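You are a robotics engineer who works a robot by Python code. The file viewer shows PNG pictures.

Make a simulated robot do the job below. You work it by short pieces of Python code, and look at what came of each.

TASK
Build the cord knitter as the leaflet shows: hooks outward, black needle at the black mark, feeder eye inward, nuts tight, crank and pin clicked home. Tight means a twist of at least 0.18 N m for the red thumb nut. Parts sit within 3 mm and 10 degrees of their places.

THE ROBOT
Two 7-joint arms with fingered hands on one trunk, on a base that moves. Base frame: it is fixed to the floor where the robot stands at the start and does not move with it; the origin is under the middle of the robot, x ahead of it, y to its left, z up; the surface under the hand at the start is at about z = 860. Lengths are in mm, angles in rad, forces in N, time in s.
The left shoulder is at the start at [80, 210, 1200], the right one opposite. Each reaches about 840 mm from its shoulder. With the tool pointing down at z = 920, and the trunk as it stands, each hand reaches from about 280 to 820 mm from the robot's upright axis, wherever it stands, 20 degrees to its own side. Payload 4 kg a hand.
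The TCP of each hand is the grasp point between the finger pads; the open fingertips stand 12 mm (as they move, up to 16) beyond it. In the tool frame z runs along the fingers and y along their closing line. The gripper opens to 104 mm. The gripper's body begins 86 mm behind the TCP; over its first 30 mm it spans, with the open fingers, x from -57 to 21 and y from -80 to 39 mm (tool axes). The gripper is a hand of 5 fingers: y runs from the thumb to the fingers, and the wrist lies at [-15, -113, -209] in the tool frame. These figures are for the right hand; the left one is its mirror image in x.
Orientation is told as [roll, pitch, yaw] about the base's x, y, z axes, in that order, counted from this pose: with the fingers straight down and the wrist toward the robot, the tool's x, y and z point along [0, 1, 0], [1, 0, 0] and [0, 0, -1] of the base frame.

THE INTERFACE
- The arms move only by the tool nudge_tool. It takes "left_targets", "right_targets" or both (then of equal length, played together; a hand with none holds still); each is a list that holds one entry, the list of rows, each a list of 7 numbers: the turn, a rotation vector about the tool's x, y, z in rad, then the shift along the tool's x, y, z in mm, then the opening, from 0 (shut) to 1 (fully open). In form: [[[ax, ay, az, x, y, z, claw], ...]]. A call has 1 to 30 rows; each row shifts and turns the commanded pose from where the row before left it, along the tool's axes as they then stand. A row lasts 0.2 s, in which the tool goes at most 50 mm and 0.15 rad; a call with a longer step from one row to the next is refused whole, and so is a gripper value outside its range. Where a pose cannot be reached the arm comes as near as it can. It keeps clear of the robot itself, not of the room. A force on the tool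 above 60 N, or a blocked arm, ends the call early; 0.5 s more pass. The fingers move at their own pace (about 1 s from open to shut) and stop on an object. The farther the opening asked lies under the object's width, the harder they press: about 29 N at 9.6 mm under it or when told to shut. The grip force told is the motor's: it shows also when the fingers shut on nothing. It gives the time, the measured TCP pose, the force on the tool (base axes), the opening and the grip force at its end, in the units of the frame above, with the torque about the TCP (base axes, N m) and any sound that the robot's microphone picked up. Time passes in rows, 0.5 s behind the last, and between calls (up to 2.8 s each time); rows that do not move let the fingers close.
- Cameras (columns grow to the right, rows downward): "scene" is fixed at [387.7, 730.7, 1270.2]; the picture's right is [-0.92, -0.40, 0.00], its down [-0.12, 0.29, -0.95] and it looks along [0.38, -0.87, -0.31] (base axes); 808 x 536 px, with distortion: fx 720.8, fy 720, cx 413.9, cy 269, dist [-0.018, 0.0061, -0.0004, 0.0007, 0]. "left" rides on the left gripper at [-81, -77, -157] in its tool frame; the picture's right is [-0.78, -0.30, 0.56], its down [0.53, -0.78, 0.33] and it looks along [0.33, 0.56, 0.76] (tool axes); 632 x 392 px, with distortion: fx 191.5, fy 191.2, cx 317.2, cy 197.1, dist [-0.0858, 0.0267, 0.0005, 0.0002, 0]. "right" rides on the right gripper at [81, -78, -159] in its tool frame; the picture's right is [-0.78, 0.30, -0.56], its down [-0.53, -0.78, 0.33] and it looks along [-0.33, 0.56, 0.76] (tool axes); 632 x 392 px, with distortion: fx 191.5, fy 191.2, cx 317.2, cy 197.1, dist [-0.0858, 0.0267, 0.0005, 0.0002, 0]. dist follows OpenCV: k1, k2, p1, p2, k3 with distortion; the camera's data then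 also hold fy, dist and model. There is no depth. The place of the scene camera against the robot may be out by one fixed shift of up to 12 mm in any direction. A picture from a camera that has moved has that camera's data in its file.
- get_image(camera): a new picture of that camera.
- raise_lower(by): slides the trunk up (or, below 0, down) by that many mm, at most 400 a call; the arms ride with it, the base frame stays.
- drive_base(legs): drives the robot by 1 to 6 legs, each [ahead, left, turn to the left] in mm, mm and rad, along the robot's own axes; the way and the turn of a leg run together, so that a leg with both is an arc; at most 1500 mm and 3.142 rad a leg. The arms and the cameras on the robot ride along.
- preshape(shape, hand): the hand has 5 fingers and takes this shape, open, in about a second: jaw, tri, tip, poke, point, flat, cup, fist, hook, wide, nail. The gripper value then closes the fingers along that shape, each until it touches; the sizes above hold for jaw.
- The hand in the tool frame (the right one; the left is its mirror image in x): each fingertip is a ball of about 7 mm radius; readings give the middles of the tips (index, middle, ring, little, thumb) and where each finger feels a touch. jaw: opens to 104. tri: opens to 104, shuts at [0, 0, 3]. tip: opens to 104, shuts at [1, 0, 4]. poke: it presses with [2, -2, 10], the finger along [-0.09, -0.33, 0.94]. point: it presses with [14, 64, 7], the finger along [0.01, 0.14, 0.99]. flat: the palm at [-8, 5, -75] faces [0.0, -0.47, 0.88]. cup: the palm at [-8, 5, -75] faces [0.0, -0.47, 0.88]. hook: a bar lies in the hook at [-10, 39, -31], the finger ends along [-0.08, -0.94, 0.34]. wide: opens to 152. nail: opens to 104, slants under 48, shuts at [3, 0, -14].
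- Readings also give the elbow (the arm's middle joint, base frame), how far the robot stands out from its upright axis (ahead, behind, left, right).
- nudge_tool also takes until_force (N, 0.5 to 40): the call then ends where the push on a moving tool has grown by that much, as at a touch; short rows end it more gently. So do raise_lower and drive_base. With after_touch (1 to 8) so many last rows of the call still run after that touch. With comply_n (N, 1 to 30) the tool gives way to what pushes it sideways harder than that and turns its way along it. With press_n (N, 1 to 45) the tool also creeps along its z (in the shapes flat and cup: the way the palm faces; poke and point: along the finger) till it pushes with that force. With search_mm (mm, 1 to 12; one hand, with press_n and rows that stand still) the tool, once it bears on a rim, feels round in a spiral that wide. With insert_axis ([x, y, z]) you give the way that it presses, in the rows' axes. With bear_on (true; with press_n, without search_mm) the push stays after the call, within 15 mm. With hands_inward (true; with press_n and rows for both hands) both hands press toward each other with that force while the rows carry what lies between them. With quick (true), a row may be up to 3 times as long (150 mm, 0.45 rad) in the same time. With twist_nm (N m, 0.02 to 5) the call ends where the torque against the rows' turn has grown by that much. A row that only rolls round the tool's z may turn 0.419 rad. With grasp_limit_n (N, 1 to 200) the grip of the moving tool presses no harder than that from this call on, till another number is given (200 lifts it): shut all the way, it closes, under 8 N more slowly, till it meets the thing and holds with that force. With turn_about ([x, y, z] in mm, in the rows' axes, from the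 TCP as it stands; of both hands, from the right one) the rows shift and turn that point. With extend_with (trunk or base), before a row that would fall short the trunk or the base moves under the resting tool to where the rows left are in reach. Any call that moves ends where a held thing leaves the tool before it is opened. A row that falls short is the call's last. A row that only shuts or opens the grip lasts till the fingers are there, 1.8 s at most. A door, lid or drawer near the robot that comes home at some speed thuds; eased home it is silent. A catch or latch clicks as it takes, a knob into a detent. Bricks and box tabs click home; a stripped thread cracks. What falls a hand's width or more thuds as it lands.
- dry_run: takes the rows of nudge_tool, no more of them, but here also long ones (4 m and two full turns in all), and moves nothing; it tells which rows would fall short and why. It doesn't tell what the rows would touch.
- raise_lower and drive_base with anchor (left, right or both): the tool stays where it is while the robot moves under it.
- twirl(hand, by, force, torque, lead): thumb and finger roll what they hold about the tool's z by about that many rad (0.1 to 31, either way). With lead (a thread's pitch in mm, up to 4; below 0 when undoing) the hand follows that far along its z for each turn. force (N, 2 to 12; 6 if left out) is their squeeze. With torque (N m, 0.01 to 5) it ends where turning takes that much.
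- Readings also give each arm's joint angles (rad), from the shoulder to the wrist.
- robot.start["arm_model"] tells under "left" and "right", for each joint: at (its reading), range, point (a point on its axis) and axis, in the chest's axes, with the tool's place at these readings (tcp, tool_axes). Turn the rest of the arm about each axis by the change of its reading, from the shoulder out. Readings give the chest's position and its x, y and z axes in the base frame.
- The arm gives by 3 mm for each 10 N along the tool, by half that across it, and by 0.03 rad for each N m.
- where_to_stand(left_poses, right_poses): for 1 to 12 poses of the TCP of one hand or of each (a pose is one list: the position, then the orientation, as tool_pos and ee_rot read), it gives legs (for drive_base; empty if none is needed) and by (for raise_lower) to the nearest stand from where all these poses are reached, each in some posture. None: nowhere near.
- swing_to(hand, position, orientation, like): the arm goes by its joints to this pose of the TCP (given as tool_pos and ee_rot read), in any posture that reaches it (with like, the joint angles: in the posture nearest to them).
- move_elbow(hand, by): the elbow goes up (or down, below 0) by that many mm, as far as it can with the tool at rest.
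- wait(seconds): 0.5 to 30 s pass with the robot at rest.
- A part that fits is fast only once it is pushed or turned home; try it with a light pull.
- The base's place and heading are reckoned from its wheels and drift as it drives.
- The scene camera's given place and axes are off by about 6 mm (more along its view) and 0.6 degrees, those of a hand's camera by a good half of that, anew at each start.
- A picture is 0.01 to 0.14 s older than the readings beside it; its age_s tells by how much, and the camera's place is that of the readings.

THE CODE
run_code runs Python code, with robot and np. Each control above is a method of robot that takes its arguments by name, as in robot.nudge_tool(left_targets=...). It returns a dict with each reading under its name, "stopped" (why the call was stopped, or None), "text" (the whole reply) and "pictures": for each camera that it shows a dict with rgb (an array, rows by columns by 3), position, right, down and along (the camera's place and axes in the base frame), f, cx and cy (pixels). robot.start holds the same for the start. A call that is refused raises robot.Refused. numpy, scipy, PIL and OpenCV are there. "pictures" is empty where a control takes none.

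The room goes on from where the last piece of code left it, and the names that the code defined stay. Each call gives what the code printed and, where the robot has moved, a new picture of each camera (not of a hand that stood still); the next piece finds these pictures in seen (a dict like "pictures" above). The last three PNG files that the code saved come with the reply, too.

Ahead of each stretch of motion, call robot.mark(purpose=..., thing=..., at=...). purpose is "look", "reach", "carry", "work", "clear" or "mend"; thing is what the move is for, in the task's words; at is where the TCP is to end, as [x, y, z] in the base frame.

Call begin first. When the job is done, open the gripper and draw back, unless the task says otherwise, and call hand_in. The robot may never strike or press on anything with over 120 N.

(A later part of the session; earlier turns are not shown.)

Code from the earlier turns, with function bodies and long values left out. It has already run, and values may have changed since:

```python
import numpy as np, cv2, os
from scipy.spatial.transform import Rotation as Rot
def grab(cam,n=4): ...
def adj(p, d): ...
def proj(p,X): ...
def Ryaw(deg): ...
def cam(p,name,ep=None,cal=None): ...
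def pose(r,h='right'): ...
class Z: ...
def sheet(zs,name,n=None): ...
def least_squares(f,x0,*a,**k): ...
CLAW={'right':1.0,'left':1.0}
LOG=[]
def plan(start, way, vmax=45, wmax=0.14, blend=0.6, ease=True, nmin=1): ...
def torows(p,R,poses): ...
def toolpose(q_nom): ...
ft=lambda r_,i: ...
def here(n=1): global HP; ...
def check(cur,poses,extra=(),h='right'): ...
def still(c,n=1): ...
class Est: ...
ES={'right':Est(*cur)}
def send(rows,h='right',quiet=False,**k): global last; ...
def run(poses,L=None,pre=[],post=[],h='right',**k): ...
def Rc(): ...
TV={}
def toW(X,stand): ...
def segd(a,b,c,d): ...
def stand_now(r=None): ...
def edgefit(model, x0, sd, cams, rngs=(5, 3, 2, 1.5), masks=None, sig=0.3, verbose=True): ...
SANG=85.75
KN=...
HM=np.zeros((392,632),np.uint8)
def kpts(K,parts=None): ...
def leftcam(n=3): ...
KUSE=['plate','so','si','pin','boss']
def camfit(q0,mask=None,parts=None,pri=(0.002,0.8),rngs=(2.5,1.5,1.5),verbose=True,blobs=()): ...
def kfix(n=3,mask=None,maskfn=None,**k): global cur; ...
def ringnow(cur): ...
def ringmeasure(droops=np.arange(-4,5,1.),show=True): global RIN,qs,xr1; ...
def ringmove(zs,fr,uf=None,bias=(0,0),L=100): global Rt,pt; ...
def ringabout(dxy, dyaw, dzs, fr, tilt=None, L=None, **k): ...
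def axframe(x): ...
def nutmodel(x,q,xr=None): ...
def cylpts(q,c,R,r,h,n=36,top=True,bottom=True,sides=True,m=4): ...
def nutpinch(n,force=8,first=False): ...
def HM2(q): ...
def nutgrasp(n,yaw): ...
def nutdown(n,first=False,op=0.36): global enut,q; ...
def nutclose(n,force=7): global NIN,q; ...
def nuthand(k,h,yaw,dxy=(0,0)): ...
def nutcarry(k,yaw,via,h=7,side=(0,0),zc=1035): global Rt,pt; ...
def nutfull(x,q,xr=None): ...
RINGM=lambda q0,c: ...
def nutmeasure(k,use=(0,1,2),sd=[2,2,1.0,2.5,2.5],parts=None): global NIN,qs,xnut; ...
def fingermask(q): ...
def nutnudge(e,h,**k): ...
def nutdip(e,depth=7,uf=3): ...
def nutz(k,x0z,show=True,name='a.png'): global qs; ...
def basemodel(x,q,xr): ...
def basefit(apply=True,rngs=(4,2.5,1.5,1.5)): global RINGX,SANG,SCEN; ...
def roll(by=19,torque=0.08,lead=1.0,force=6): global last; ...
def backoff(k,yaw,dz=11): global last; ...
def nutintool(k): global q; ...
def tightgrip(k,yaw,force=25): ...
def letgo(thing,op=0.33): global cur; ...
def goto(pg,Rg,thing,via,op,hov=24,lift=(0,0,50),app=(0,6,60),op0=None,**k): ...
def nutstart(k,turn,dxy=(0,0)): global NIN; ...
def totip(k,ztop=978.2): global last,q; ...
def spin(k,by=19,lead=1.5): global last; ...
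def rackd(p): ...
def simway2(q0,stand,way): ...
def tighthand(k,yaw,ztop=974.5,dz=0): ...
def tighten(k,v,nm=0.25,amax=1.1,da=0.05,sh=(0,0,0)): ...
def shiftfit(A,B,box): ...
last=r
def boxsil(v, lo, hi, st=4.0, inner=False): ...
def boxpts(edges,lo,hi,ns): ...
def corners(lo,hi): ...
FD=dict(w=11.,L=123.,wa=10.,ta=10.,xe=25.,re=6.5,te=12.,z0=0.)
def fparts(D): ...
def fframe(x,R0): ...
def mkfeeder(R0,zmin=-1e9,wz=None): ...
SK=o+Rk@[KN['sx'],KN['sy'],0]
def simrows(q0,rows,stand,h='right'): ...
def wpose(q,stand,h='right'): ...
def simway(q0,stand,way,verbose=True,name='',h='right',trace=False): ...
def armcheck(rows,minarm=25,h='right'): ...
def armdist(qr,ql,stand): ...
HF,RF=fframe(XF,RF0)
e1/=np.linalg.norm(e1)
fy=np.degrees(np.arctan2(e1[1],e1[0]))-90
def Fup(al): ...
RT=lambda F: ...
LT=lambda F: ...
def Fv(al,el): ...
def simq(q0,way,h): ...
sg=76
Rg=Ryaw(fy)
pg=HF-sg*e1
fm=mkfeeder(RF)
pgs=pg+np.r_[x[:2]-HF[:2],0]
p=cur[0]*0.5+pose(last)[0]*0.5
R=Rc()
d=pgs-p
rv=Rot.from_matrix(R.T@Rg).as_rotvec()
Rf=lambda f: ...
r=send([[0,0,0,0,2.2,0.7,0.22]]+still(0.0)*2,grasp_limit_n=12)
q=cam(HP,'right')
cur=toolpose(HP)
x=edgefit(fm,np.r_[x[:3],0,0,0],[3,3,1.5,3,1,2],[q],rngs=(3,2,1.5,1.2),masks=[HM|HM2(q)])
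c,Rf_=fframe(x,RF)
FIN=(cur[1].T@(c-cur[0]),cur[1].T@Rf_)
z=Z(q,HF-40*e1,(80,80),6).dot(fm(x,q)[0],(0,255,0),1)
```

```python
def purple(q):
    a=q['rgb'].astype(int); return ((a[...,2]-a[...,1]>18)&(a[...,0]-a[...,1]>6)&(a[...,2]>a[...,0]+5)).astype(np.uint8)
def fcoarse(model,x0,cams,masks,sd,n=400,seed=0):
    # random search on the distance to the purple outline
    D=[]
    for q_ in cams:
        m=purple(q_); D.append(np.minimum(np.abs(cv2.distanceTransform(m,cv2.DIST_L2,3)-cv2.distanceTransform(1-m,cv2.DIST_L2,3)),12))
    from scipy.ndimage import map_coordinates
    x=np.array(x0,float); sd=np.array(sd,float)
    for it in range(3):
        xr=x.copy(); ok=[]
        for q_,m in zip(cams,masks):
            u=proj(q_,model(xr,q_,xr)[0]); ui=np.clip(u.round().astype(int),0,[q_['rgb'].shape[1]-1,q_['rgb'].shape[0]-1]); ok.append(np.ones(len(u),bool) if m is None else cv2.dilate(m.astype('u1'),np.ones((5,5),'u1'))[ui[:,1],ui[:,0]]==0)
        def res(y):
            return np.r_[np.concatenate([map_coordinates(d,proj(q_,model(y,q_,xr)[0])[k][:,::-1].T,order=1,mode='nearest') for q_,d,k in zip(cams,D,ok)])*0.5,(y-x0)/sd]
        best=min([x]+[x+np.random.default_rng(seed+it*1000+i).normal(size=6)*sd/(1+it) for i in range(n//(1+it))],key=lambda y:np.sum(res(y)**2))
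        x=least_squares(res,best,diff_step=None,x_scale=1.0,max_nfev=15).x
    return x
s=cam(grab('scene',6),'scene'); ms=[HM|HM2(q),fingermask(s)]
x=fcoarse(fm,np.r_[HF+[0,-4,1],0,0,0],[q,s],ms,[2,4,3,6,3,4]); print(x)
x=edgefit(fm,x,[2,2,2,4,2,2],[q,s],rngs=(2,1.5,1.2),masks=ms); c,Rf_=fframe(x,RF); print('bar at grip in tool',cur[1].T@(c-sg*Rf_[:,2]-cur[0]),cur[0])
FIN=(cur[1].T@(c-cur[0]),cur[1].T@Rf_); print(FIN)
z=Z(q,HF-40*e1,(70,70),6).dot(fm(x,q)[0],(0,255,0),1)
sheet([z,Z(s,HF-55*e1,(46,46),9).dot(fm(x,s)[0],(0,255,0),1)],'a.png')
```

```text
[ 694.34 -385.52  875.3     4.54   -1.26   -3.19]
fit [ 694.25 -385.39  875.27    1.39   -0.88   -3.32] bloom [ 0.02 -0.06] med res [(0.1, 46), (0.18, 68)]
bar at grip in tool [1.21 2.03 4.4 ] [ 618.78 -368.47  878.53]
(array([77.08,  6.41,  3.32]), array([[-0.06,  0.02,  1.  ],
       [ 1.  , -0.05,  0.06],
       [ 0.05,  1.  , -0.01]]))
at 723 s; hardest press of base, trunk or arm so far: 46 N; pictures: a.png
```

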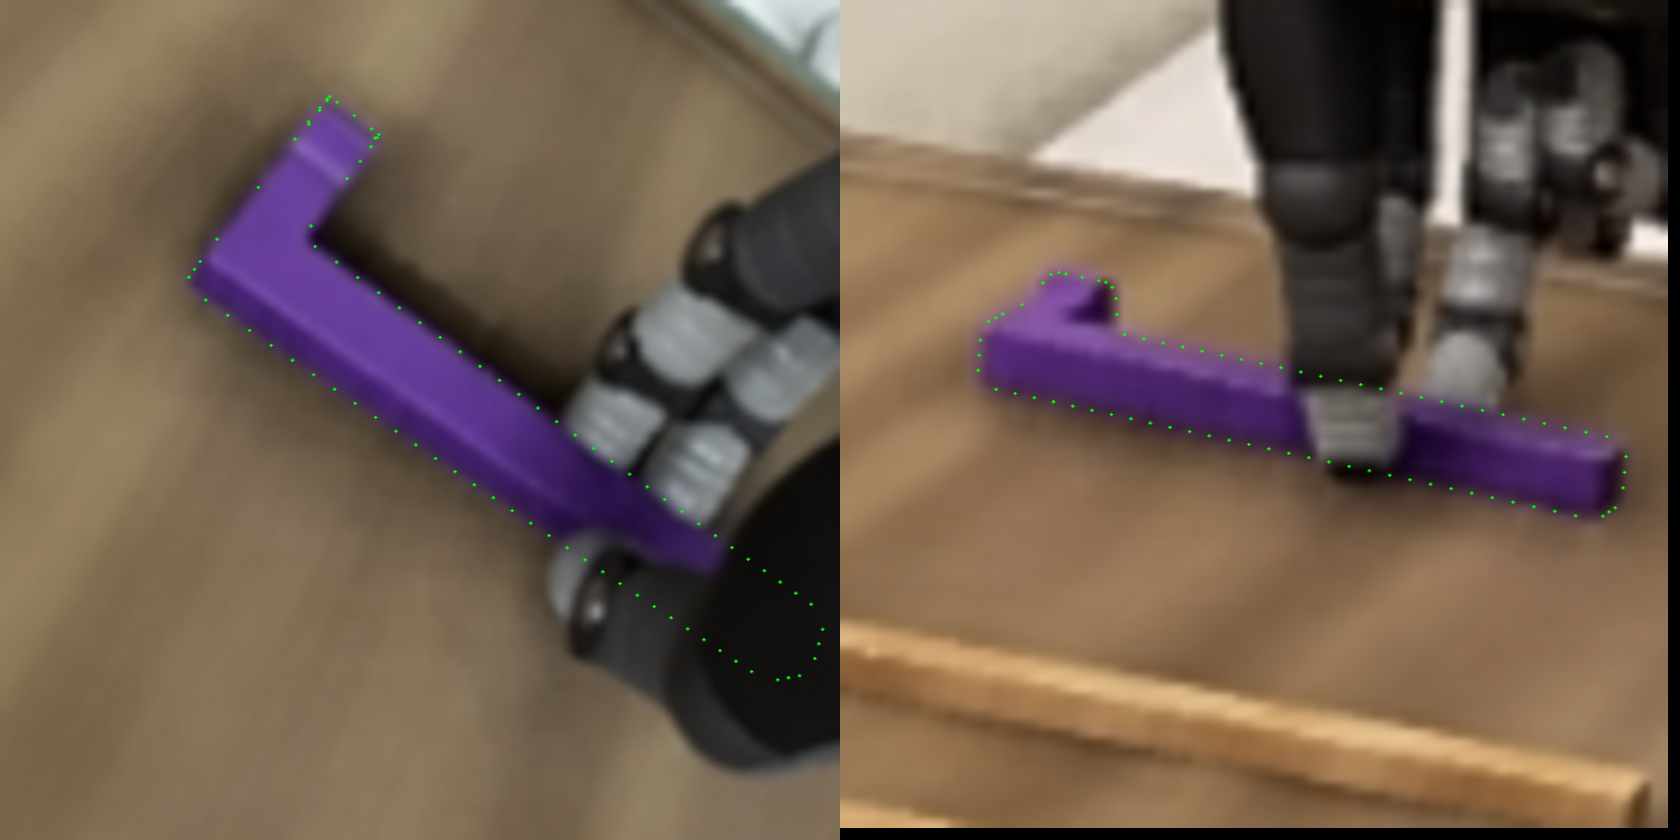

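```python
Hh=np.array([620,-10,1028.]); Fh=Fv(45,50)
RtR=Fh@FIN[1].T; ptR=Hh-RtR@FIN[0]
RtL=LT(Fh); ptL=Hh+Fh@[1.5,0,-5]
ES['right']=Est(cur[0],Rc()); ES['right'].L=0; p,R=ES['right'].base(0)
pre=[(p+[0,0,5],R,0),(p+[0,0,18],R,0)]
rv=Rot.from_matrix(R.T@RtR).as_rotvec(); Rf=lambda f:R@Rot.from_rotvec(f*rv).as_matrix(); print(np.degrees(np.linalg.norm(rv)))
posesR=pre+plan(pre[-1],[(p+[2,12,62],Rf(0.05),0),(ptR,RtR,0)],vmax=46,wmax=0.145,blend=0.8); rowsR=torows(p,R,posesR)
ES['left']=Est(*pose(last,'left')); ES['left'].L=0; pl,Rl=ES['left'].base(0)
nL=len(rowsR)-2
posesL=plan((pl,Rl,1.0),[(ptL+85*Fh[:,2],RtL,0.33),(ptL+37*Fh[:,2],RtL,0.33)],vmax=46,wmax=0.145,blend=0.8,nmin=nL); rowsL=still(1.0,len(rowsR)-len(posesL))+torows(pl,Rl,posesL)
st=stand_now(); oR=simrows(last['right_joint angles'],rowsR,st); oL=simrows(last['left_joint angles'],rowsL,st,'left')
for o_ in (oR,oL): print({k:(np.round(v,2) if not isinstance(v,str) else v) for k,v in o_.items() if k!='all'})
print(len(rowsR),len(rowsL),'leaflet',check(cur,posesR),'arms',[round(armdist(a[0],b[0],st)) for a,b in zip(oR['all'],oL['all'])])
for (p_,R_,c),a in zip(posesR,oR['all']): print(p_.round(),(p_+R_@(FIN[0]-122*FIN[1][:,2])).round(),(p_+R_@FIN[0]).round(),toW(a[1][3],st).round(),a[0].round(1))
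print(robot.dry_run(left_targets=[rowsL],right_targets=[rowsR])['text'])
```

```text
148.23189636029724
{'q': array([-1.04, -0.33,  1.83,  1.57,  1.38, -1.46, -0.38]), 'err': np.float64(0.0), 'clear': np.float64(82.98), 'what': 'table', 'elbow': array([ 393.59, -306.72, 1047.83]), 'lim': np.float64(0.23)}
{'q': array([-0.16,  0.71, -0.84,  1.17,  1.68, -0.86, -1.23]), 'err': np.float64(0.0), 'clear': np.float64(112.19), 'what': 'needles', 'elbow': array([ 159.7 ,  176.1 , 1096.62]), 'lim': np.float64(0.08)}
22 22 leaflet 61.53923392744288 arms [319, 320, 314, 303, 288, 275, 265, 258, 253, 237, 224, 212, 203, 196, 191, 190, 191, 199, 217, 207, 183, 176]
[ 619. -368.  884.] [ 575. -362.  878.] [ 694. -385.  880.] [ 399.  -49. 1083.] [-0.4  0.6  2.   1.8 -1.1 -1.2  1.1]
[ 619. -368.  897.] [ 575. -362.  891.] [ 694. -385.  893.] [ 401.  -48. 1084.] [-0.4  0.6  2.   1.8 -1.1 -1.2  1.1]
[ 620. -362.  919.] [ 575. -358.  913.] [ 696. -374.  916.] [ 399.  -44. 1086.] [-0.4  0.6  2.   1.9 -1.  -1.3  0.9]
[ 622. -348.  940.] [ 577. -348.  934.] [ 699. -351.  940.] [ 392.  -40. 1089.] [-0.4  0.6  2.   2.  -0.9 -1.3  0.8]
[ 624. -331.  943.] [ 580. -336.  935.] [ 701. -324.  945.] [ 381.  -36. 1091.] [-0.5  0.6  2.   2.1 -0.8 -1.3  0.6]
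[ 626. -313.  945.] [ 583. -324.  935.] [ 701. -297.  950.] [ 371.  -34. 1092.] [-0.6  0.6  2.1  2.1 -0.6 -1.3  0.5]
[ 628. -296.  947.] [ 587. -311.  935.] [ 701. -271.  955.] [ 363.  -34. 1093.] [-0.6  0.6  2.2  2.2 -0.5 -1.3  0.4]
[ 630. -279.  948.] [ 592. -298.  934.] [ 699. -246.  960.] [ 358.  -36. 1091.] [-0.6  0.6  2.2  2.2 -0.4 -1.3  0.2]
[ 632. -262.  950.] [ 597. -285.  934.] [ 696. -221.  966.] [ 354.  -40. 1089.] [-0.7  0.6  2.3  2.2 -0.2 -1.4  0.1]
[ 634. -244.  952.] [ 602. -271.  933.] [ 692. -197.  972.] [ 352.  -46. 1085.] [-0.7  0.6  2.3  2.2 -0.1 -1.4  0. ]
[ 636. -227.  954.] [ 608. -256.  933.] [ 687. -174.  978.] [ 352.  -53. 1080.] [-0.7  0.5  2.3  2.2  0.  -1.5 -0.1]
[ 638. -210.  955.] [ 615. -241.  932.] [ 681. -153.  984.] [ 352.  -61. 1075.] [-0.7  0.5  2.3  2.2  0.1 -1.6 -0.1]
[ 639. -193.  957.] [ 621. -225.  932.] [ 675. -132.  990.] [ 352.  -71. 1069.] [-0.7  0.5  2.3  2.1  0.2 -1.6 -0.2]
[ 641. -176.  959.] [ 628. -209.  931.] [ 668. -113.  995.] [ 353.  -83. 1064.] [-0.7  0.4  2.3  2.1  0.3 -1.7 -0.3]
[ 643. -158.  961.] [ 635. -191.  931.] [ 661.  -95. 1001.] [ 354.  -96. 1058.] [-0.7  0.4  2.3  2.   0.4 -1.7 -0.3]
[ 645. -141.  962.] [ 642. -173.  931.] [ 654.  -78. 1006.] [ 355. -111. 1051.] [-0.7  0.3  2.2  2.   0.5 -1.8 -0.3]
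[ 647. -124.  964.] [ 649. -154.  931.] [ 646.  -63. 1011.] [ 355. -130. 1045.] [-0.7  0.2  2.1  1.9  0.6 -1.8 -0.3]
[ 649. -107.  966.] [ 656. -135.  931.] [ 639.  -49. 1016.] [ 356. -155. 1039.] [-0.7  0.2  2.   1.9  0.8 -1.8 -0.4]
[651. -89. 968.] [ 662. -115.  932.] [ 633.  -36. 1020.] [ 356. -196. 1034.] [-0.7  0.   1.9  1.8  0.9 -1.7 -0.3]
[653. -72. 969.] [668. -94. 933.] [ 627.  -24. 1024.] [ 362. -262. 1037.] [-0.8 -0.2  1.8  1.7  1.2 -1.6 -0.3]
[655. -55. 971.] [674. -73. 934.] [ 622.  -14. 1027.] [ 384. -299. 1045.] [-1.  -0.3  1.8  1.6  1.3 -1.5 -0.4]
[656. -49. 972.] [675. -65. 935.] [ 620.  -10. 1028.] [ 394. -307. 1048.] [-1.  -0.3  1.8  1.6  1.4 -1.5 -0.4]
every row is in reach
left fingertips at the last pose, as now bent (base frame): [[634.0, -33.0, 1089.0], [647.0, -22.0, 1089.0], [658.0, -9.0, 1093.0], [658.0, 12.0, 1105.0], [575.0, 35.0, 1014.0]]
right fingertips at the last pose, as now bent (base frame): [[659.0, -35.0, 976.0], [669.0, -43.0, 963.0], [696.0, -101.0, 992.0], [704.0, -109.0, 988.0], [649.0, -55.0, 969.0]]
at 723 s; hardest press of base, trunk or arm so far: 46 N; pictures: scene
```

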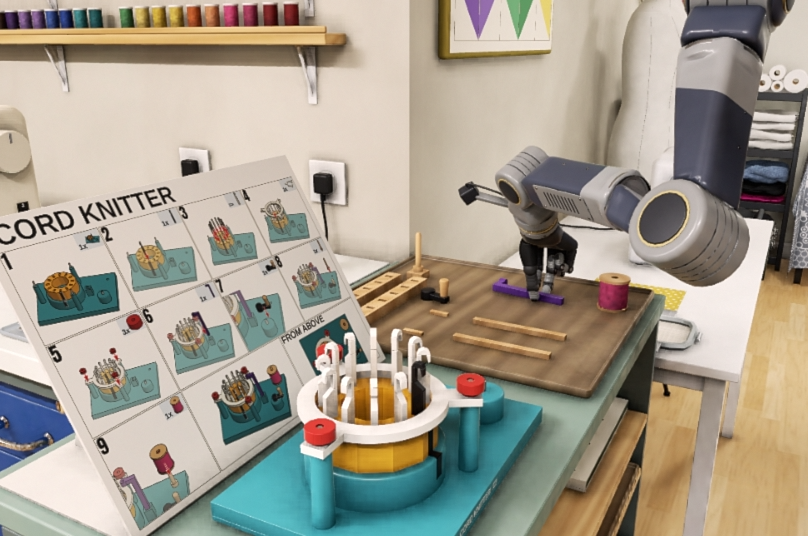

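```python
def send2(rowsL,rowsR,**k):
    global last
    r=robot.nudge_tool(left_targets=[rowsL],right_targets=[rowsR],**k); last=r; LOG.append(((rowsL,rowsR),k,r))
    for h,rows in (('left',rowsL),('right',rowsR)):
        CLAW[h]=rows[-1][6]; p,R=pose(r,h)
        if r['stopped']: ES[h]=Est(p,R); ES[h].L=0
        else: ES[h].move(rows); ES[h].upd(p,0.8,R)
        print(h,p,np.degrees(r[h+'_ee_rot']),'F',r[h+'_contact_force'],'w',r[h+'_gripper_width'],'g',r[h+'_grasp_force'],'q',r[h+'_joint angles'],r.get(h+'_touch'))
    print('t',r['t'],'stopped',r['stopped'],r.get('sound')); return r
robot.mark(purpose='carry',thing='purple feeder',at=ptR.tolist())
r=robot.preshape(shape='tip',hand='left'); last=r; CLAW['left']=1.0
r=send2(rowsL,rowsR); print(r['left_fingertips'],r['right_fingertips'])
```

```text
left [ 605.7    4.9 1051.4] [  0.17 -39.99 -44.98] F [-0.1, 0.5, 0.7] w 33.4 g 0.0 q [-0.157, 0.71, -0.846, 1.164, 1.689, -0.855, -1.236] None
right [657.3 -50.6 970.9] [49.39 -4.18 44.86] F [-0.8, -0.2, -0.6] w 12.4 g 12.0 q [-1.045, -0.326, 1.848, 1.567, 1.375, -1.464, -0.382] [[9.1, 7.8, 3.3], [-9.1, 8.2, 2.6], None, None, [0.4, -4.6, 1.5]]
t 729.8 stopped None None
[[0.1, 24.4, 4.5], [9.1, -4.0, -46.7], [24.6, -7.5, -54.4], [35.7, -8.7, -62.3], [0.1, -25.4, 3.0]] [[7.5, 13.1, 3.0], [-8.6, 12.5, 3.1], [-25.3, -3.9, -65.1], [-36.8, -5.8, -70.8], [-0.3, -8.1, 1.9]]
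at 730 s; hardest press of base, trunk or arm so far: 46 N; pictures: scene, right, left
```

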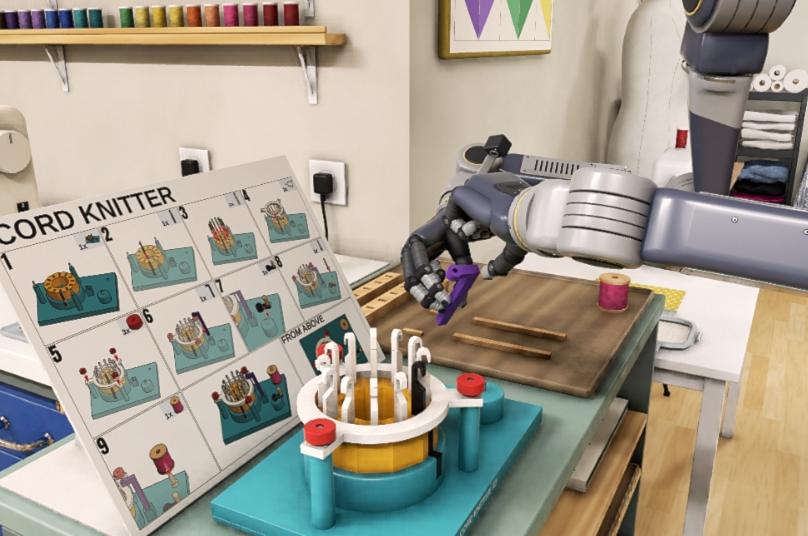

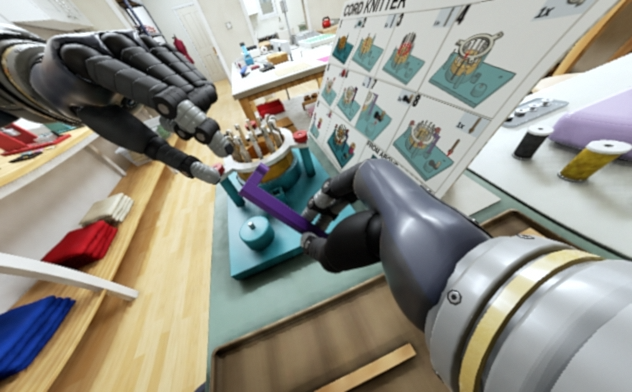

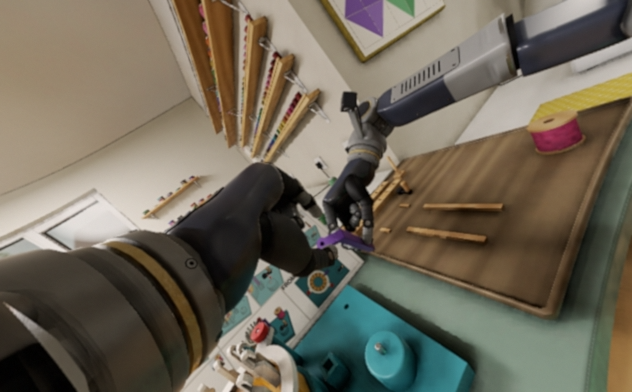

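```python
q=kfix(5,maskfn=RINGM); s=cam(grab('scene',6),'scene'); LP=grab('left',6)
F0=cur[1]@FIN[1]; c0=cur[0]+cur[1]@FIN[0]; fm=mkfeeder(F0); pl,Rl=pose(last,'left')
def lmask(q_,pl,Rl,r_=None):
    r_=r_ or last; m=np.zeros(q_['rgb'].shape[:2],np.uint8); t=np.linspace(0,2*np.pi,14,endpoint=False)[:,None]; ti,tt=np.array(r_['left_fingertips'][0]),np.array(r_['left_fingertips'][4])
    for a,b,ra_,rb_ in ((ti,ti+[0,14,-16],7.5,9.5),(ti+[0,14,-16],ti+[-2,28,-38],9.5,12),(tt,tt+[0,-11,-26],8,11.5),(tt+[0,-11,-26],tt+[0,-13,-65],11.5,15)):
        U=[]
        for X,rr in((a,ra_),(b,rb_)):
            X=pl+Rl@X; d=X-q_['position']; d/=np.linalg.norm(d); e=np.cross(d,[0.1,0.2,1]); e/=np.linalg.norm(e); U.append(proj(q_,X+rr*(np.cos(t)*e+np.sin(t)*np.cross(d,e))))
        cv2.fillConvexPoly(m,cv2.convexHull(np.vstack(U).round().astype('i4')),1)
    return m
ms=[HM|HM2(q),fingermask(s)|lmask(s,pl,Rl)]
x=fcoarse(fm,np.r_[c0,0,0,0],[q,s],ms,[2,2,2,2,2,2],n=150); print(x-np.r_[c0,0,0,0])
x=edgefit(fm,x,[2,2,2,3,3,3],[q,s],rngs=(2,1.5,1.2),masks=ms); cH,FH=fframe(x,F0); print('head',cH,'in right tool',cur[1].T@(cH-cur[0]),'in left tool',Rl.T@(cH-pl),'\n',Rl.T@FH)
l0=cam(LP,'left'); pl2=LP['position']-Rl@np.array([-81.,-77,-157]); print(pl,pl2)
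zs=[]
for q_,h,sc in ((q,50,6),(s,50,6),(l0,34,9)):
    z=Z(q_,cH,(h,h),sc).dot(fm(x,q_)[0],(0,255,0),1)
    for i in (0,4): z.ball(pl+Rl@np.array(last['left_fingertips'][i]),7,(255,255,0))
    zs.append(z)
sheet(zs,'a.png')
```

```text
cam [ 0.05 -0.04  0.08] [-0.15  0.79  0.34] {'boss': (37, 0.32), 'plate': (44, 0.08), 'si': (16, 0.39), 'so': (13, 0.31)}
[-0.9  -2.28 -0.24 -1.85 -0.02  3.58]
fit [ 618.84  -13.3  1026.36   -0.5    -0.54    2.36] bloom [0.1  0.15] med res [(0.11, 44), (0.1, 50)]
head [ 618.84  -13.3  1026.36] in right tool [76.55  4.21  3.23] in left tool [-3.68  0.89 33.41] 
 [[ 1.   -0.03 -0.02]
 [-0.03 -1.   -0.01]
 [-0.02  0.01 -1.  ]]
[ 605.7    4.9 1051.4] [ 605.88    6.23 1051.49]
at 730 s; hardest press of base, trunk or arm so far: 46 N; pictures: a.png
```

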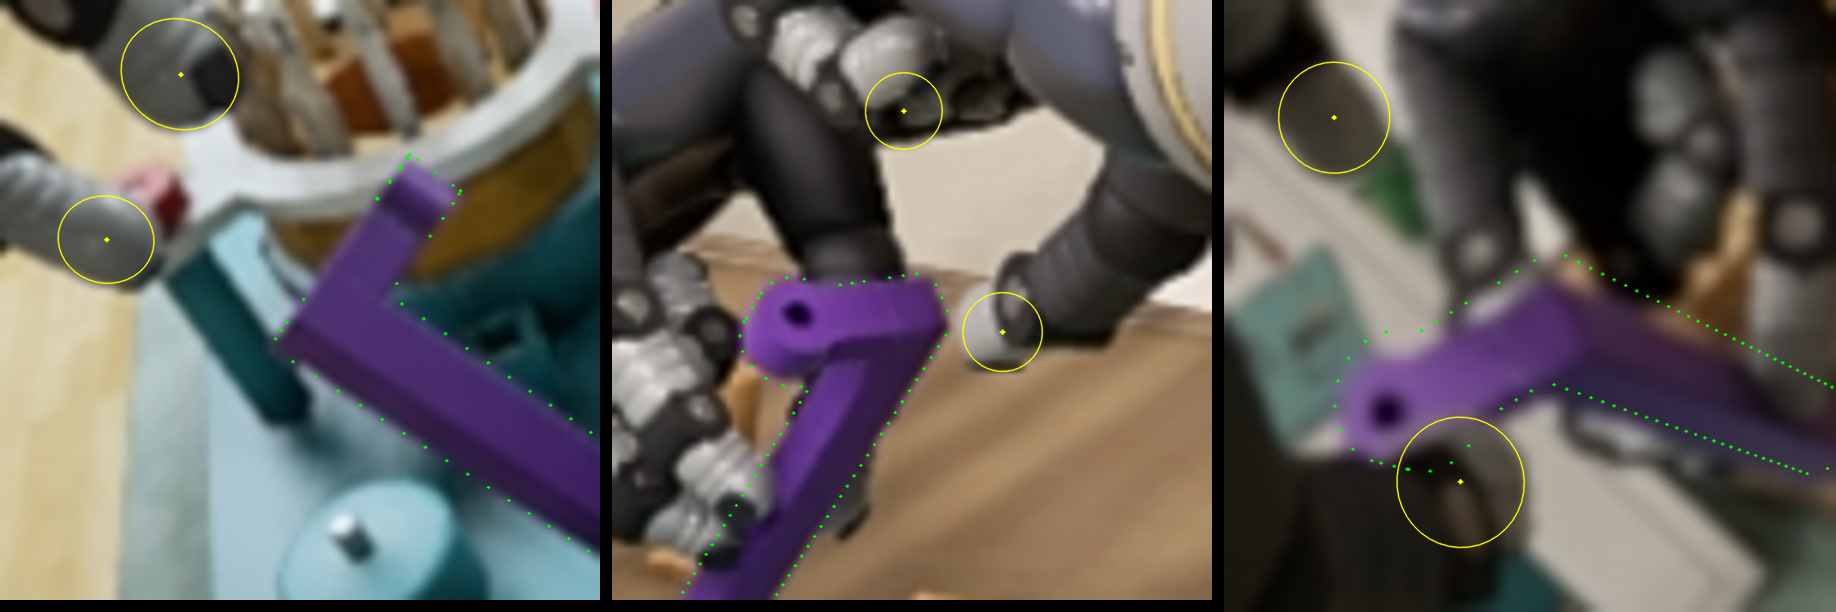

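```python
pt=cH+FH@[1.5,0,-5.3]; Rt=LT(FH)
robot.mark(purpose='reach',thing='purple feeder',at=pt.tolist())
p=0.5*(pl+pl2); R=ES['left'].R; ES['left']=Est(p,R); ES['left'].L=0
rv=Rot.from_matrix(R.T@Rt).as_rotvec(); Rf=lambda f:R@Rot.from_rotvec(f*rv).as_matrix(); d=pt-p; da=(d@FH[:,2])*FH[:,2]; dl=d-da
poses=[(p+a*da+l*dl,Rf(l),c_) for a,l,c_ in ((0.18,0.5,0.33),(0.48,0.9,0.3),(0.74,1,0.27),(0.92,1,0.25),(1,1,0.25))]
r=send(torows(p,R,poses),'left'); print(r.get('left_touch'),r['right_contact_force'])
def threeview(c0,F0,use=(0,1),lcal=None,show=True):
    global cH,FH,pl,Rl,LP,q,s,l0,x
    q=kfix(5,maskfn=RINGM,verbose=False); s=cam(grab('scene',6),'scene'); LP=grab('left',6); l0=cam(LP,'left'); fm=mkfeeder(F0); pl,Rl=pose(last,'left'); pl=0.5*(pl+LP['position']-Rl@np.array([-81.,-77,-157]))
    ms=[HM|HM2(q)|lmask(q,pl,Rl),fingermask(s)|lmask(s,pl,Rl)]
    x=edgefit(fm,np.r_[c0,0,0,0],[2,2,2,3,3,3],[q,s],rngs=(3,2,1.5,1.2),masks=ms); cH,FH=fframe(x,F0); print('head',cH,'in left tool',Rl.T@(cH-pl),'\n',Rl.T@FH)
    zs=[]
    for q_,h,sc in ((q,40,7),(s,40,7),(l0,34,9)):
        z=Z(q_,cH,(h,h),sc).dot(fm(x,q_)[0],(0,255,0),1)
        for i in (0,4): z.ball(pl+Rl@np.array(last['left_fingertips'][i]),7,(255,255,0))
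        zs.append(z)
    sheet(zs,'a.png')
threeview(cH,FH)
```

```text
t 731.2 stop None pos [ 623.9  -16.3 1025.8] rpy [  0.29 -40.39 -43.43] F [0.3, 0.1, 0.0] M [-0.03, 0.03, 0.02] w 22.9 g 0.1 elbow [168.5, 164.5, 1092.0] q [-0.239, 0.696, -0.846, 1.079, 1.737, -0.752, -1.319] tips [-0.8, 21.3, 4.7] [-1.2, -21.0, 3.6] {'right_touch': [[8.6, 8.4, 3.3], [-9.2, 8.3, 3.4], None, None, [0.2, -4.6, 1.4]], "left joints allow a turn about the tool's z of": [1.745, -0.349], 'hardest press of base, trunk or arm so far': '46 N', 'stops so far': 1}
None [1.1, 0.8, -0.4]
fit [ 618.98  -13.41 1026.18   -0.12    0.11    0.1 ] bloom [0.12 0.22] med res [(0.09, 23), (0.11, 45)]
head [ 618.98  -13.41 1026.18] in left tool [-1.04 -3.27 -3.79] 
 [[ 1.   -0.01 -0.  ]
 [-0.01 -1.   -0.  ]
 [-0.    0.   -1.  ]]
at 731 s; hardest press of base, trunk or arm so far: 46 N; pictures: scene, left, a.png
```

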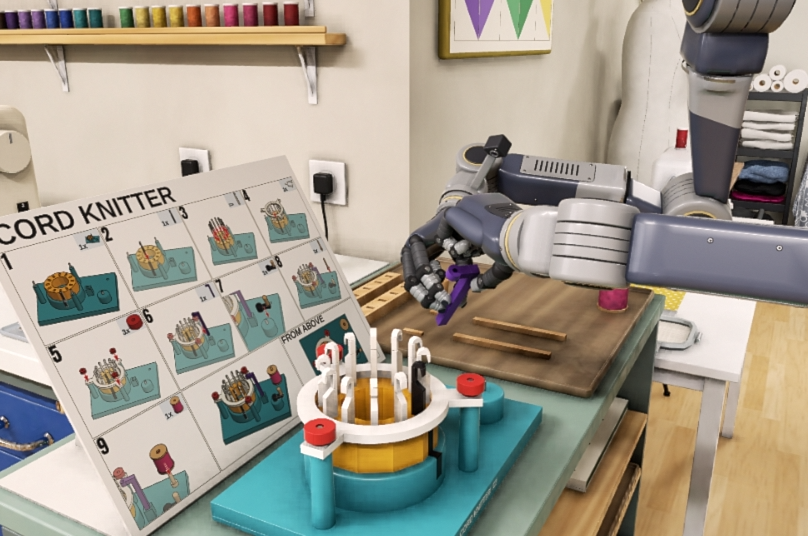

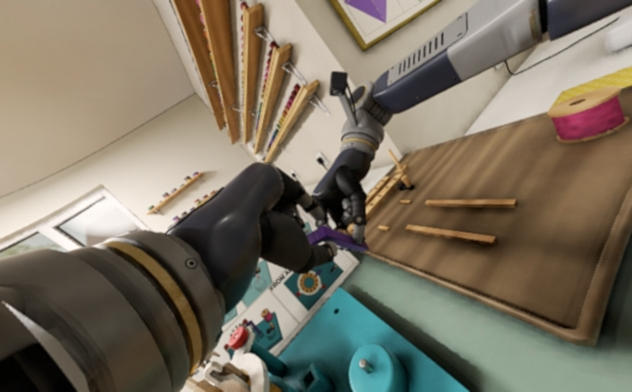

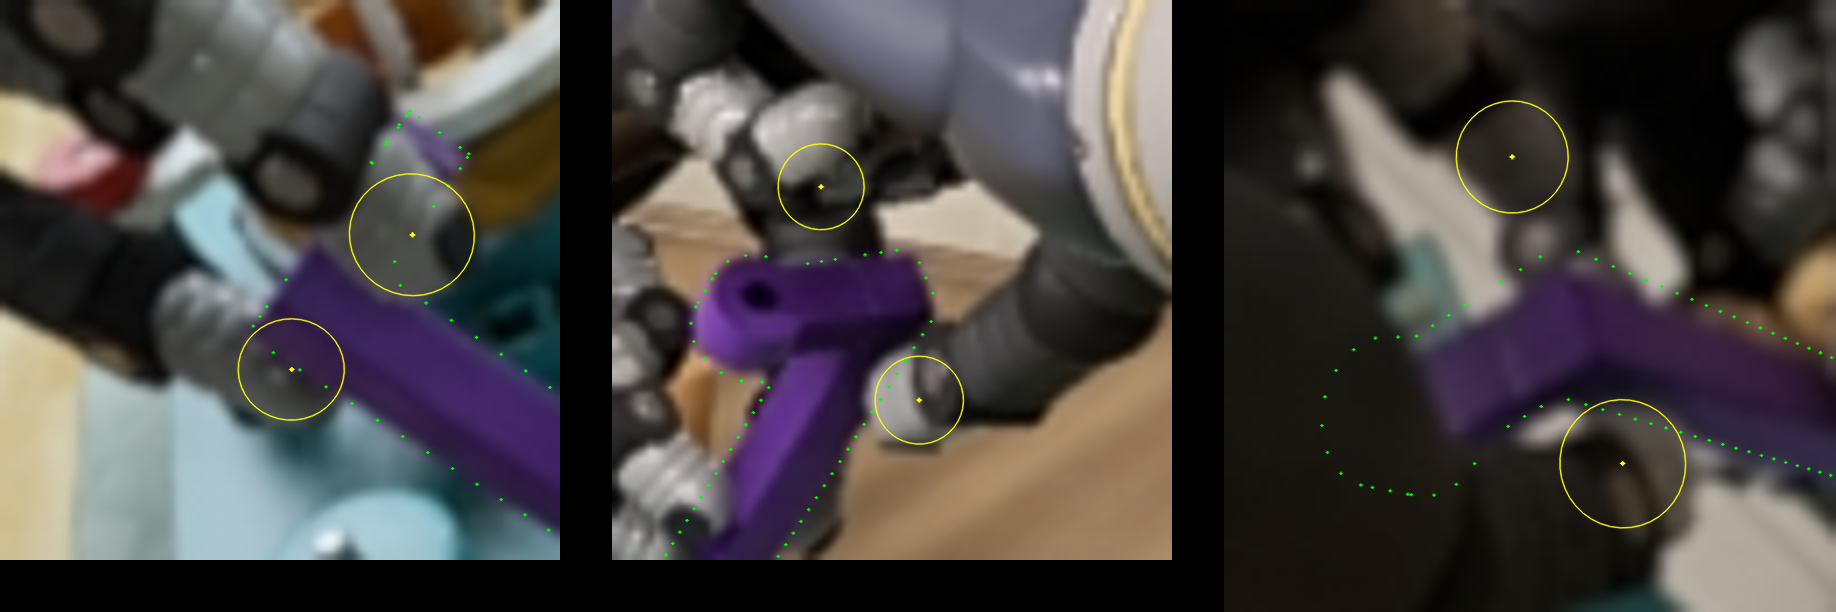

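```python
r=send([[0,0,0,-0.1,-2.6,1.3,0.21]]+still(0.0)*2,'left',grasp_limit_n=15); print(r.get('left_touch'),r['left_fingertips'],r['right_contact_force'],r.get('right_touch'),r['right_grasp_force'])
threeview(cH,FH)
```

```text
t 732.9 stop None pos [ 622.4  -16.1 1021.7] rpy [  0.29 -40.51 -43.43] F [-0.2, -0.5, 0.8] M [-0.02, -0.01, -0.02] w 5.5 g 15.2 elbow [167.6, 162.6, 1090.9] q [-0.239, 0.689, -0.845, 1.075, 1.74, -0.754, -1.332] tips [-2.1, 8.7, 3.7] [0.0, -12.4, 3.1] {'left_mean force': [0.46, -0.11, -0.38], 'left_touch': [[-1.2, 5.2, 4.1], None, None, None, [0.4, -7.2, 3.0]], 'right_mean force': [-1.09, 0.69, 0.47], 'right_touch': [[8.8, 9.2, 4.7], [-9.2, 7.5, 3.2], None, None, [0.0, -4.0, 1.8]], "left joints allow a turn about the tool's z of": [1.745, -0.349], 'hardest press of base, trunk or arm so far': '46 N', 'stops so far': 1}
[[-1.2, 5.2, 4.1], None, None, None, [0.4, -7.2, 3.0]] [[-2.1, 8.7, 3.7], [8.7, -4.4, -54.4], [25.2, -8.2, -62.2], [35.9, -7.9, -67.5], [0.0, -12.4, 3.1]] [-1.1, 0.5, 0.5] [[8.8, 9.2, 4.7], [-9.2, 7.5, 3.2], None, None, [0.0, -4.0, 1.8]] 12.0
fit [ 618.25  -13.31 1026.51    1.52   -1.09   -1.51] bloom [0.09 0.2 ] med res [(0.07, 32), (0.07, 37)]
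head [ 618.25  -13.31 1026.51] in left tool [-0.03 -1.17 -5.97] 
 [[ 1.    0.03 -0.01]
 [ 0.03 -1.    0.01]
 [-0.01 -0.01 -1.  ]]
at 733 s; hardest press of base, trunk or arm so far: 46 N; pictures: scene, left, a.png
```

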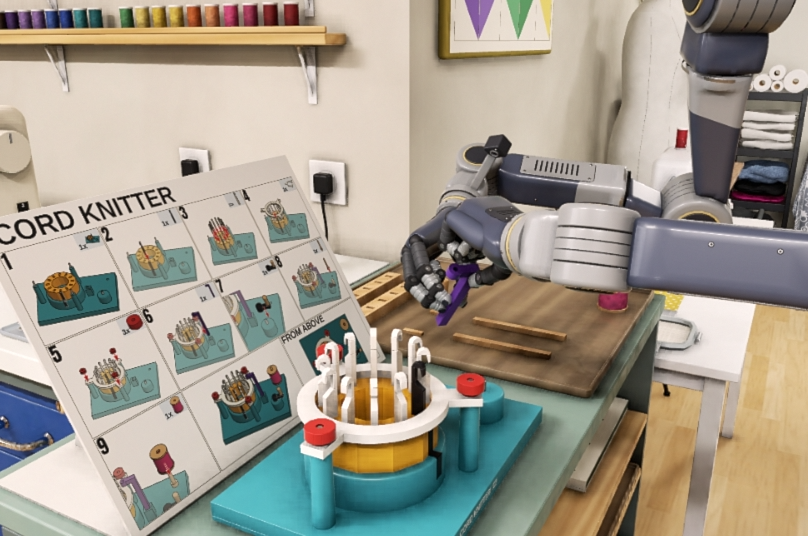

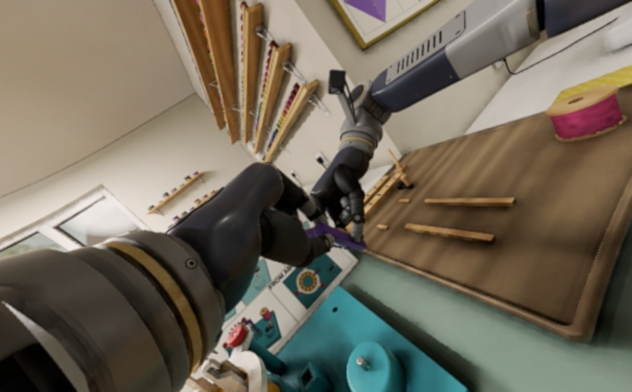

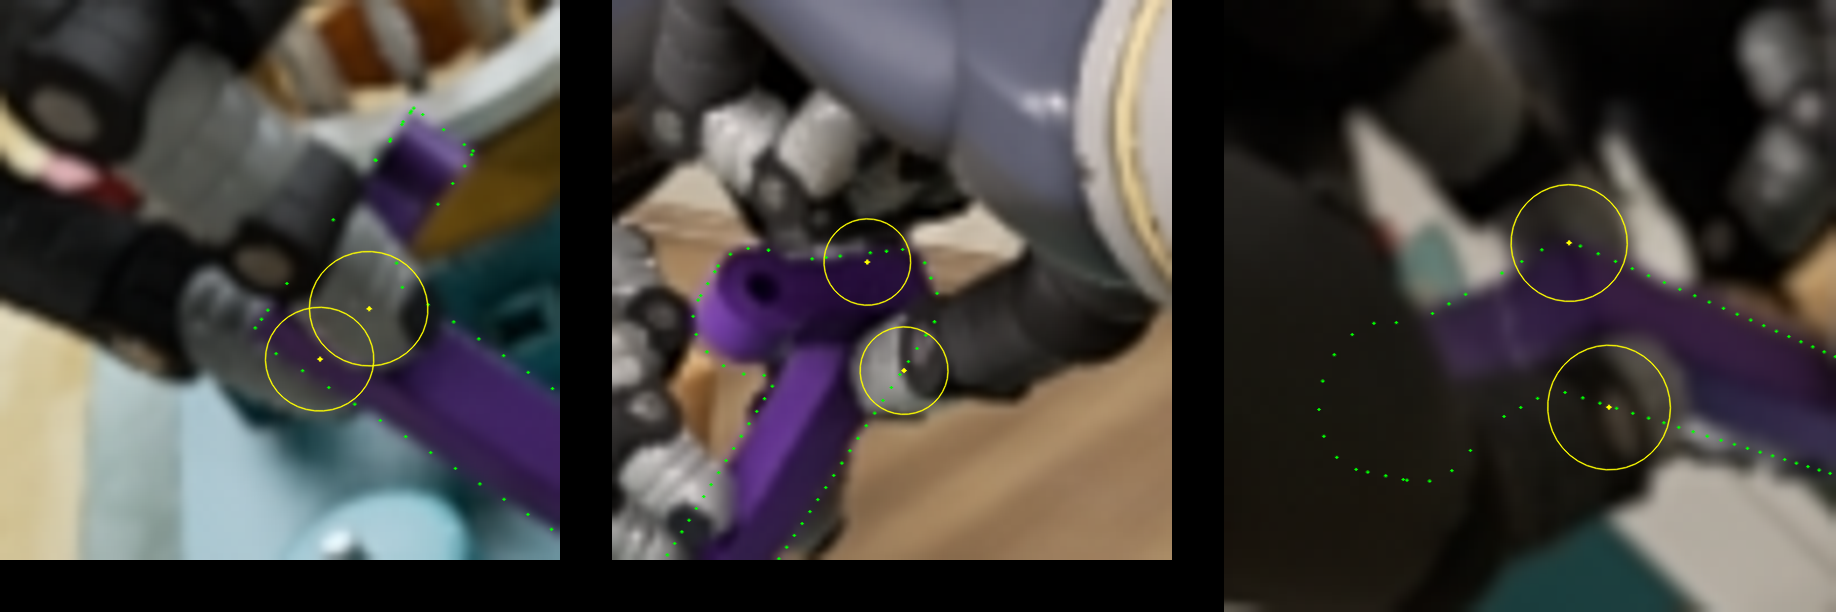

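```python
FINL=(Rl.T@(cH-pl),Rl.T@FH); print(FINL)
# ideal seat in the pinch: keep the measured offset and turn
Ff=Fup(SANG); RtL=Ff@FINL[1].T; ptL=SK+[0,0,FD['L']+11]-RtL@FINL[0]
ES['left']=Est(pl,ES['left'].R); ES['left'].L=0; p,R=ES['left'].base(0)
rv=Rot.from_matrix(R.T@RtL).as_rotvec(); Rf=lambda f:R@Rot.from_rotvec(f*rv).as_matrix()
pre=[(p+[-6,6,0.5],R,0),(p+[-16,18,3],Rf(0.04),0)]
poses=pre+plan(pre[-1],[(p+[-6,55,22],Rf(0.45),0),(ptL+[-2,-8,16],Rf(0.95),0),(ptL,RtL,0)],vmax=30,wmax=0.13,blend=0.8); rows=torows(p,R,poses)
tips=[cur[0]+cur[1]@np.array(t) for t in ((9,30,4),(-9,30,4),(0,-30,3))]
for p_,R_,c in poses:
    a=p_+R_@FINL[0]; b=a-122*(R_@FINL[1][:,2]); print(p_.round(),'foot',b.round(),'to right tips %.0f'%(min(segd(a,b,t,t) for t in tips)-8-8.5))
armcheck(rows,h='left'); print(check((p,R),[(a,b@np.diag([-1,1,1]),c) for a,b,c in poses]), robot.dry_run(left_targets=[rows])['text'].split('\n')[0])
robot.mark(purpose='clear',thing='purple feeder',at=cur[0].tolist())
r=send(still(0.45),quiet=True); print(r.get('right_touch'),r.get('left_touch'),r['left_contact_force'],r['left_grasp_force'])
threeview(cH,FH)
```

```text
(array([-0.03, -1.17, -5.97]), array([[ 1.  ,  0.03, -0.01],
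       [ 0.03, -1.  ,  0.01],
       [-0.01, -0.01, -1.  ]]))
[ 616.  -11. 1023.] foot [670. -60. 934.] to right tips 13
[ 606.    1. 1026.] foot [659. -46. 934.] to right tips 16
[ 607.    8. 1029.] foot [659. -35. 934.] to right tips 14
[ 610.   19. 1035.] foot [657. -17. 935.] to right tips 18
[ 614.   30. 1041.] foot [654.   2. 936.] to right tips 28
[ 618.   42. 1045.] foot [652.  21. 936.] to right tips 41
[ 624.   56. 1047.] foot [651.  41. 935.] to right tips 58
[ 631.   70. 1049.] foot [649.  60. 935.] to right tips 74
[ 637.   84. 1051.] foot [646.  79. 936.] to right tips 91
[ 642.   97. 1044.] foot [643.  96. 928.] to right tips 106
[ 644.  101. 1037.] foot [642. 102. 921.] to right tips 111
arm: err 0.0 clear 94 (needles) lim 0.93 elbow [ 242.  206. 1194.] q [-0.31  1.12 -1.06  1.02  0.8  -1.07  0.19]
167.45263176819432 every row is in reach
None [[-1.9, 5.5, 3.9], None, None, None, [-1.3, -7.8, 3.4]] [0.2, -0.5, 0.1] 14.5
fit [ 618.34  -13.83 1027.25    0.79    1.3    -0.9 ] bloom [0.16 0.33] med res [(0.13, 33), (0.09, 66)]
head [ 618.34  -13.83 1027.25] in left tool [-0.28 -0.4  -6.  ] 
 [[ 1.    0.04  0.  ]
 [ 0.04 -1.    0.03]
 [ 0.01 -0.03 -1.  ]]
at 735 s; hardest press of base, trunk or arm so far: 46 N; pictures: scene, right, a.png
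```

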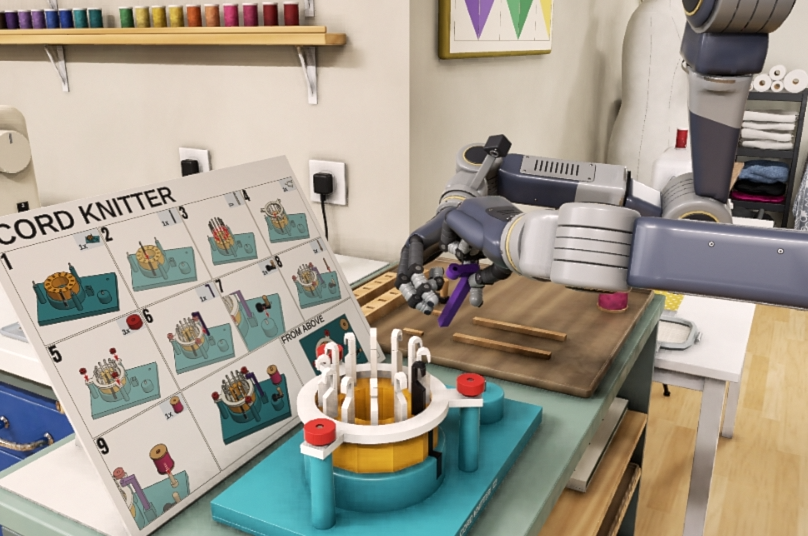

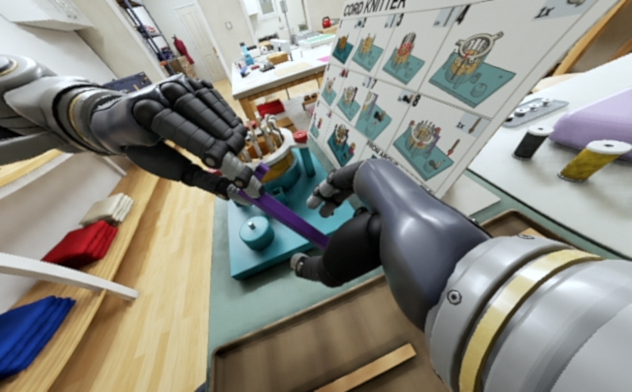

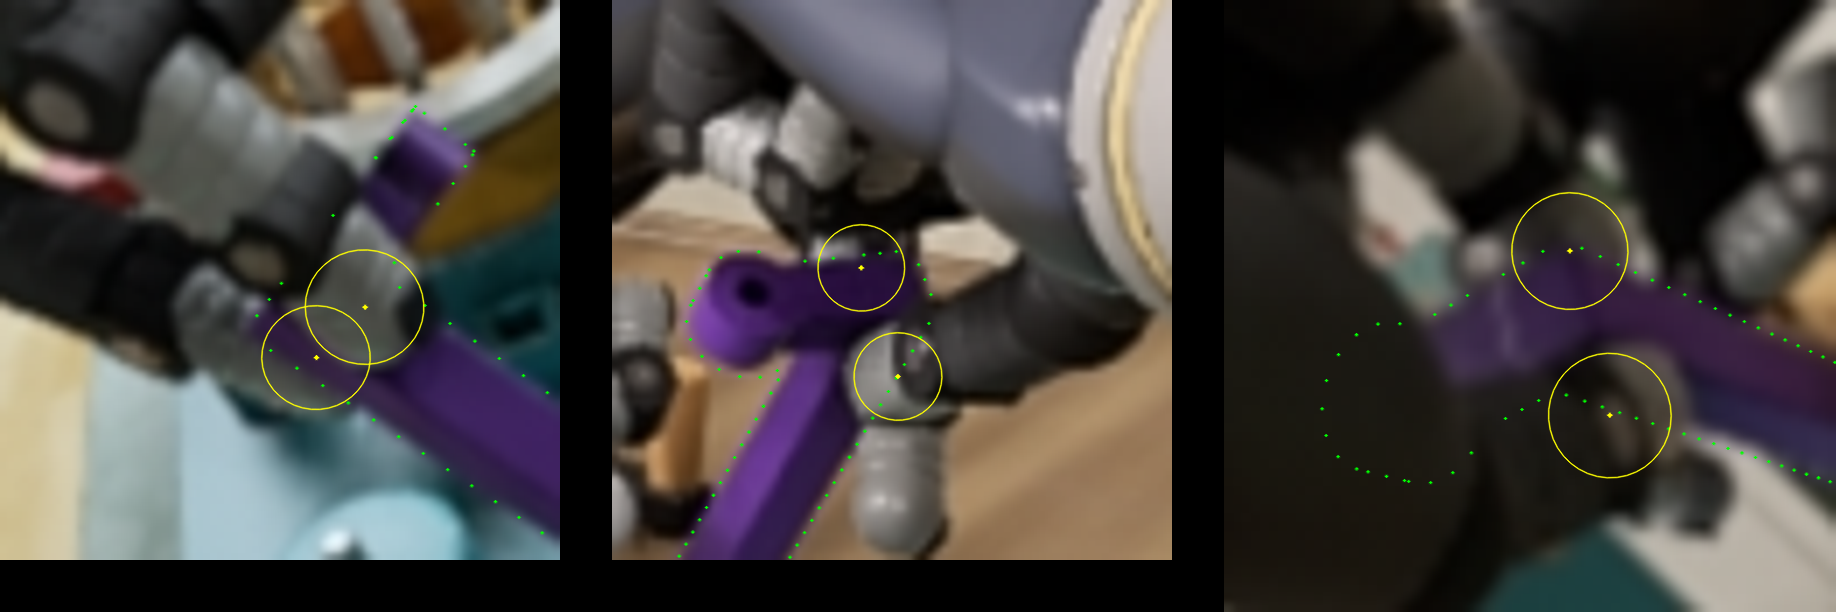

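```python
robot.mark(purpose='carry',thing='purple feeder',at=(ptL-[0,0,37]).tolist())
r=send(rows,'left'); print(r.get('left_touch'))
HML=None
def leftfix(n=6,extra=None,d0=None):
    # left camera's pose from the knitter's edges
    global LP
    LP=grab('left',n); l0=cam(LP,'left'); m=HM[:,::-1].copy()|RINGM(l0,None)
    if extra is not None: m|=extra(l0)
    d=camfit(l0,m,pri=(0.006,5.0),rngs=(4,2.5,1.5,1.5)); return adj(l0,d)
pl,Rl=pose(last,'left'); c0=pl+Rl@FINL[0]; F0=Rl@FINL[1]
def fhull(q_,c,F,g=3):
    m=np.zeros(q_['rgb'].shape[:2],np.uint8)
    for lo,hi in (((-6-g,-6-g,-122-g),(6+g,6+g,0)),((0,-9-g,-10-g),(33+g,9+g,g))): cv2.fillConvexPoly(m,cv2.convexHull(proj(q_,c+corners(lo,hi)@F.T).round().astype('i4')),1)
    return m
l=leftfix(extra=lambda q_:fhull(q_,c0,F0)); q=kfix(6,maskfn=lambda q_,c_:RINGM(q_,c_)|fhull(q_,c0,F0)); s=cam(grab('scene',6),'scene')
fm=mkfeeder(F0); x=np.r_[c0,0,0,0]; P_,T_,nm=kpts(KN,KUSE)
sheet([Z(q_,c0-[0,0,70],(h,h),sc).dot(fm(x,q_)[0],(0,255,0),1).dot(P_,(255,0,255),1) for q_,h,sc in ((l,75,4),(q,75,4),(s,100,3))],'a.png')
```

```text
t 737.6 stop None pos [ 643.1  101.5 1036.5] rpy [-0.69 -0.46 -3.61] F [0.1, -0.3, -0.4] M [0.02, 0.02, -0.01] w 4.5 g 15.4 elbow [242.2, 205.5, 1186.8] q [-0.312, 1.103, -1.026, 1.026, 0.787, -1.084, 0.176] tips [-0.2, 9.3, 3.7] [-0.3, -12.4, 2.4] {'left_touch': [[-1.0, 5.1, 3.9], None, None, None, [-1.8, -6.5, 3.3]], "left joints allow a turn about the tool's z of": [1.047, -1.571], 'hardest press of base, trunk or arm so far': '46 N', 'stops so far': 1}
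[[-1.0, 5.1, 3.9], None, None, None, [-1.8, -6.5, 3.3]]
cam [-0.03 -0.05  0.12] [ 0.27 -0.8  -0.63] {'boss': (40, 0.2), 'pin': (14, 0.2), 'plate': (76, 0.07), 'so': (2, 0.73)}
cam [ 0.05 -0.04  0.06] [-0.21  0.74  0.38] {'boss': (36, 0.4), 'plate': (43, 0.08), 'si': (8, 0.18), 'so': (10, 0.2)}
at 738 s; hardest press of base, trunk or arm so far: 46 N; pictures: scene, left, a.png
```

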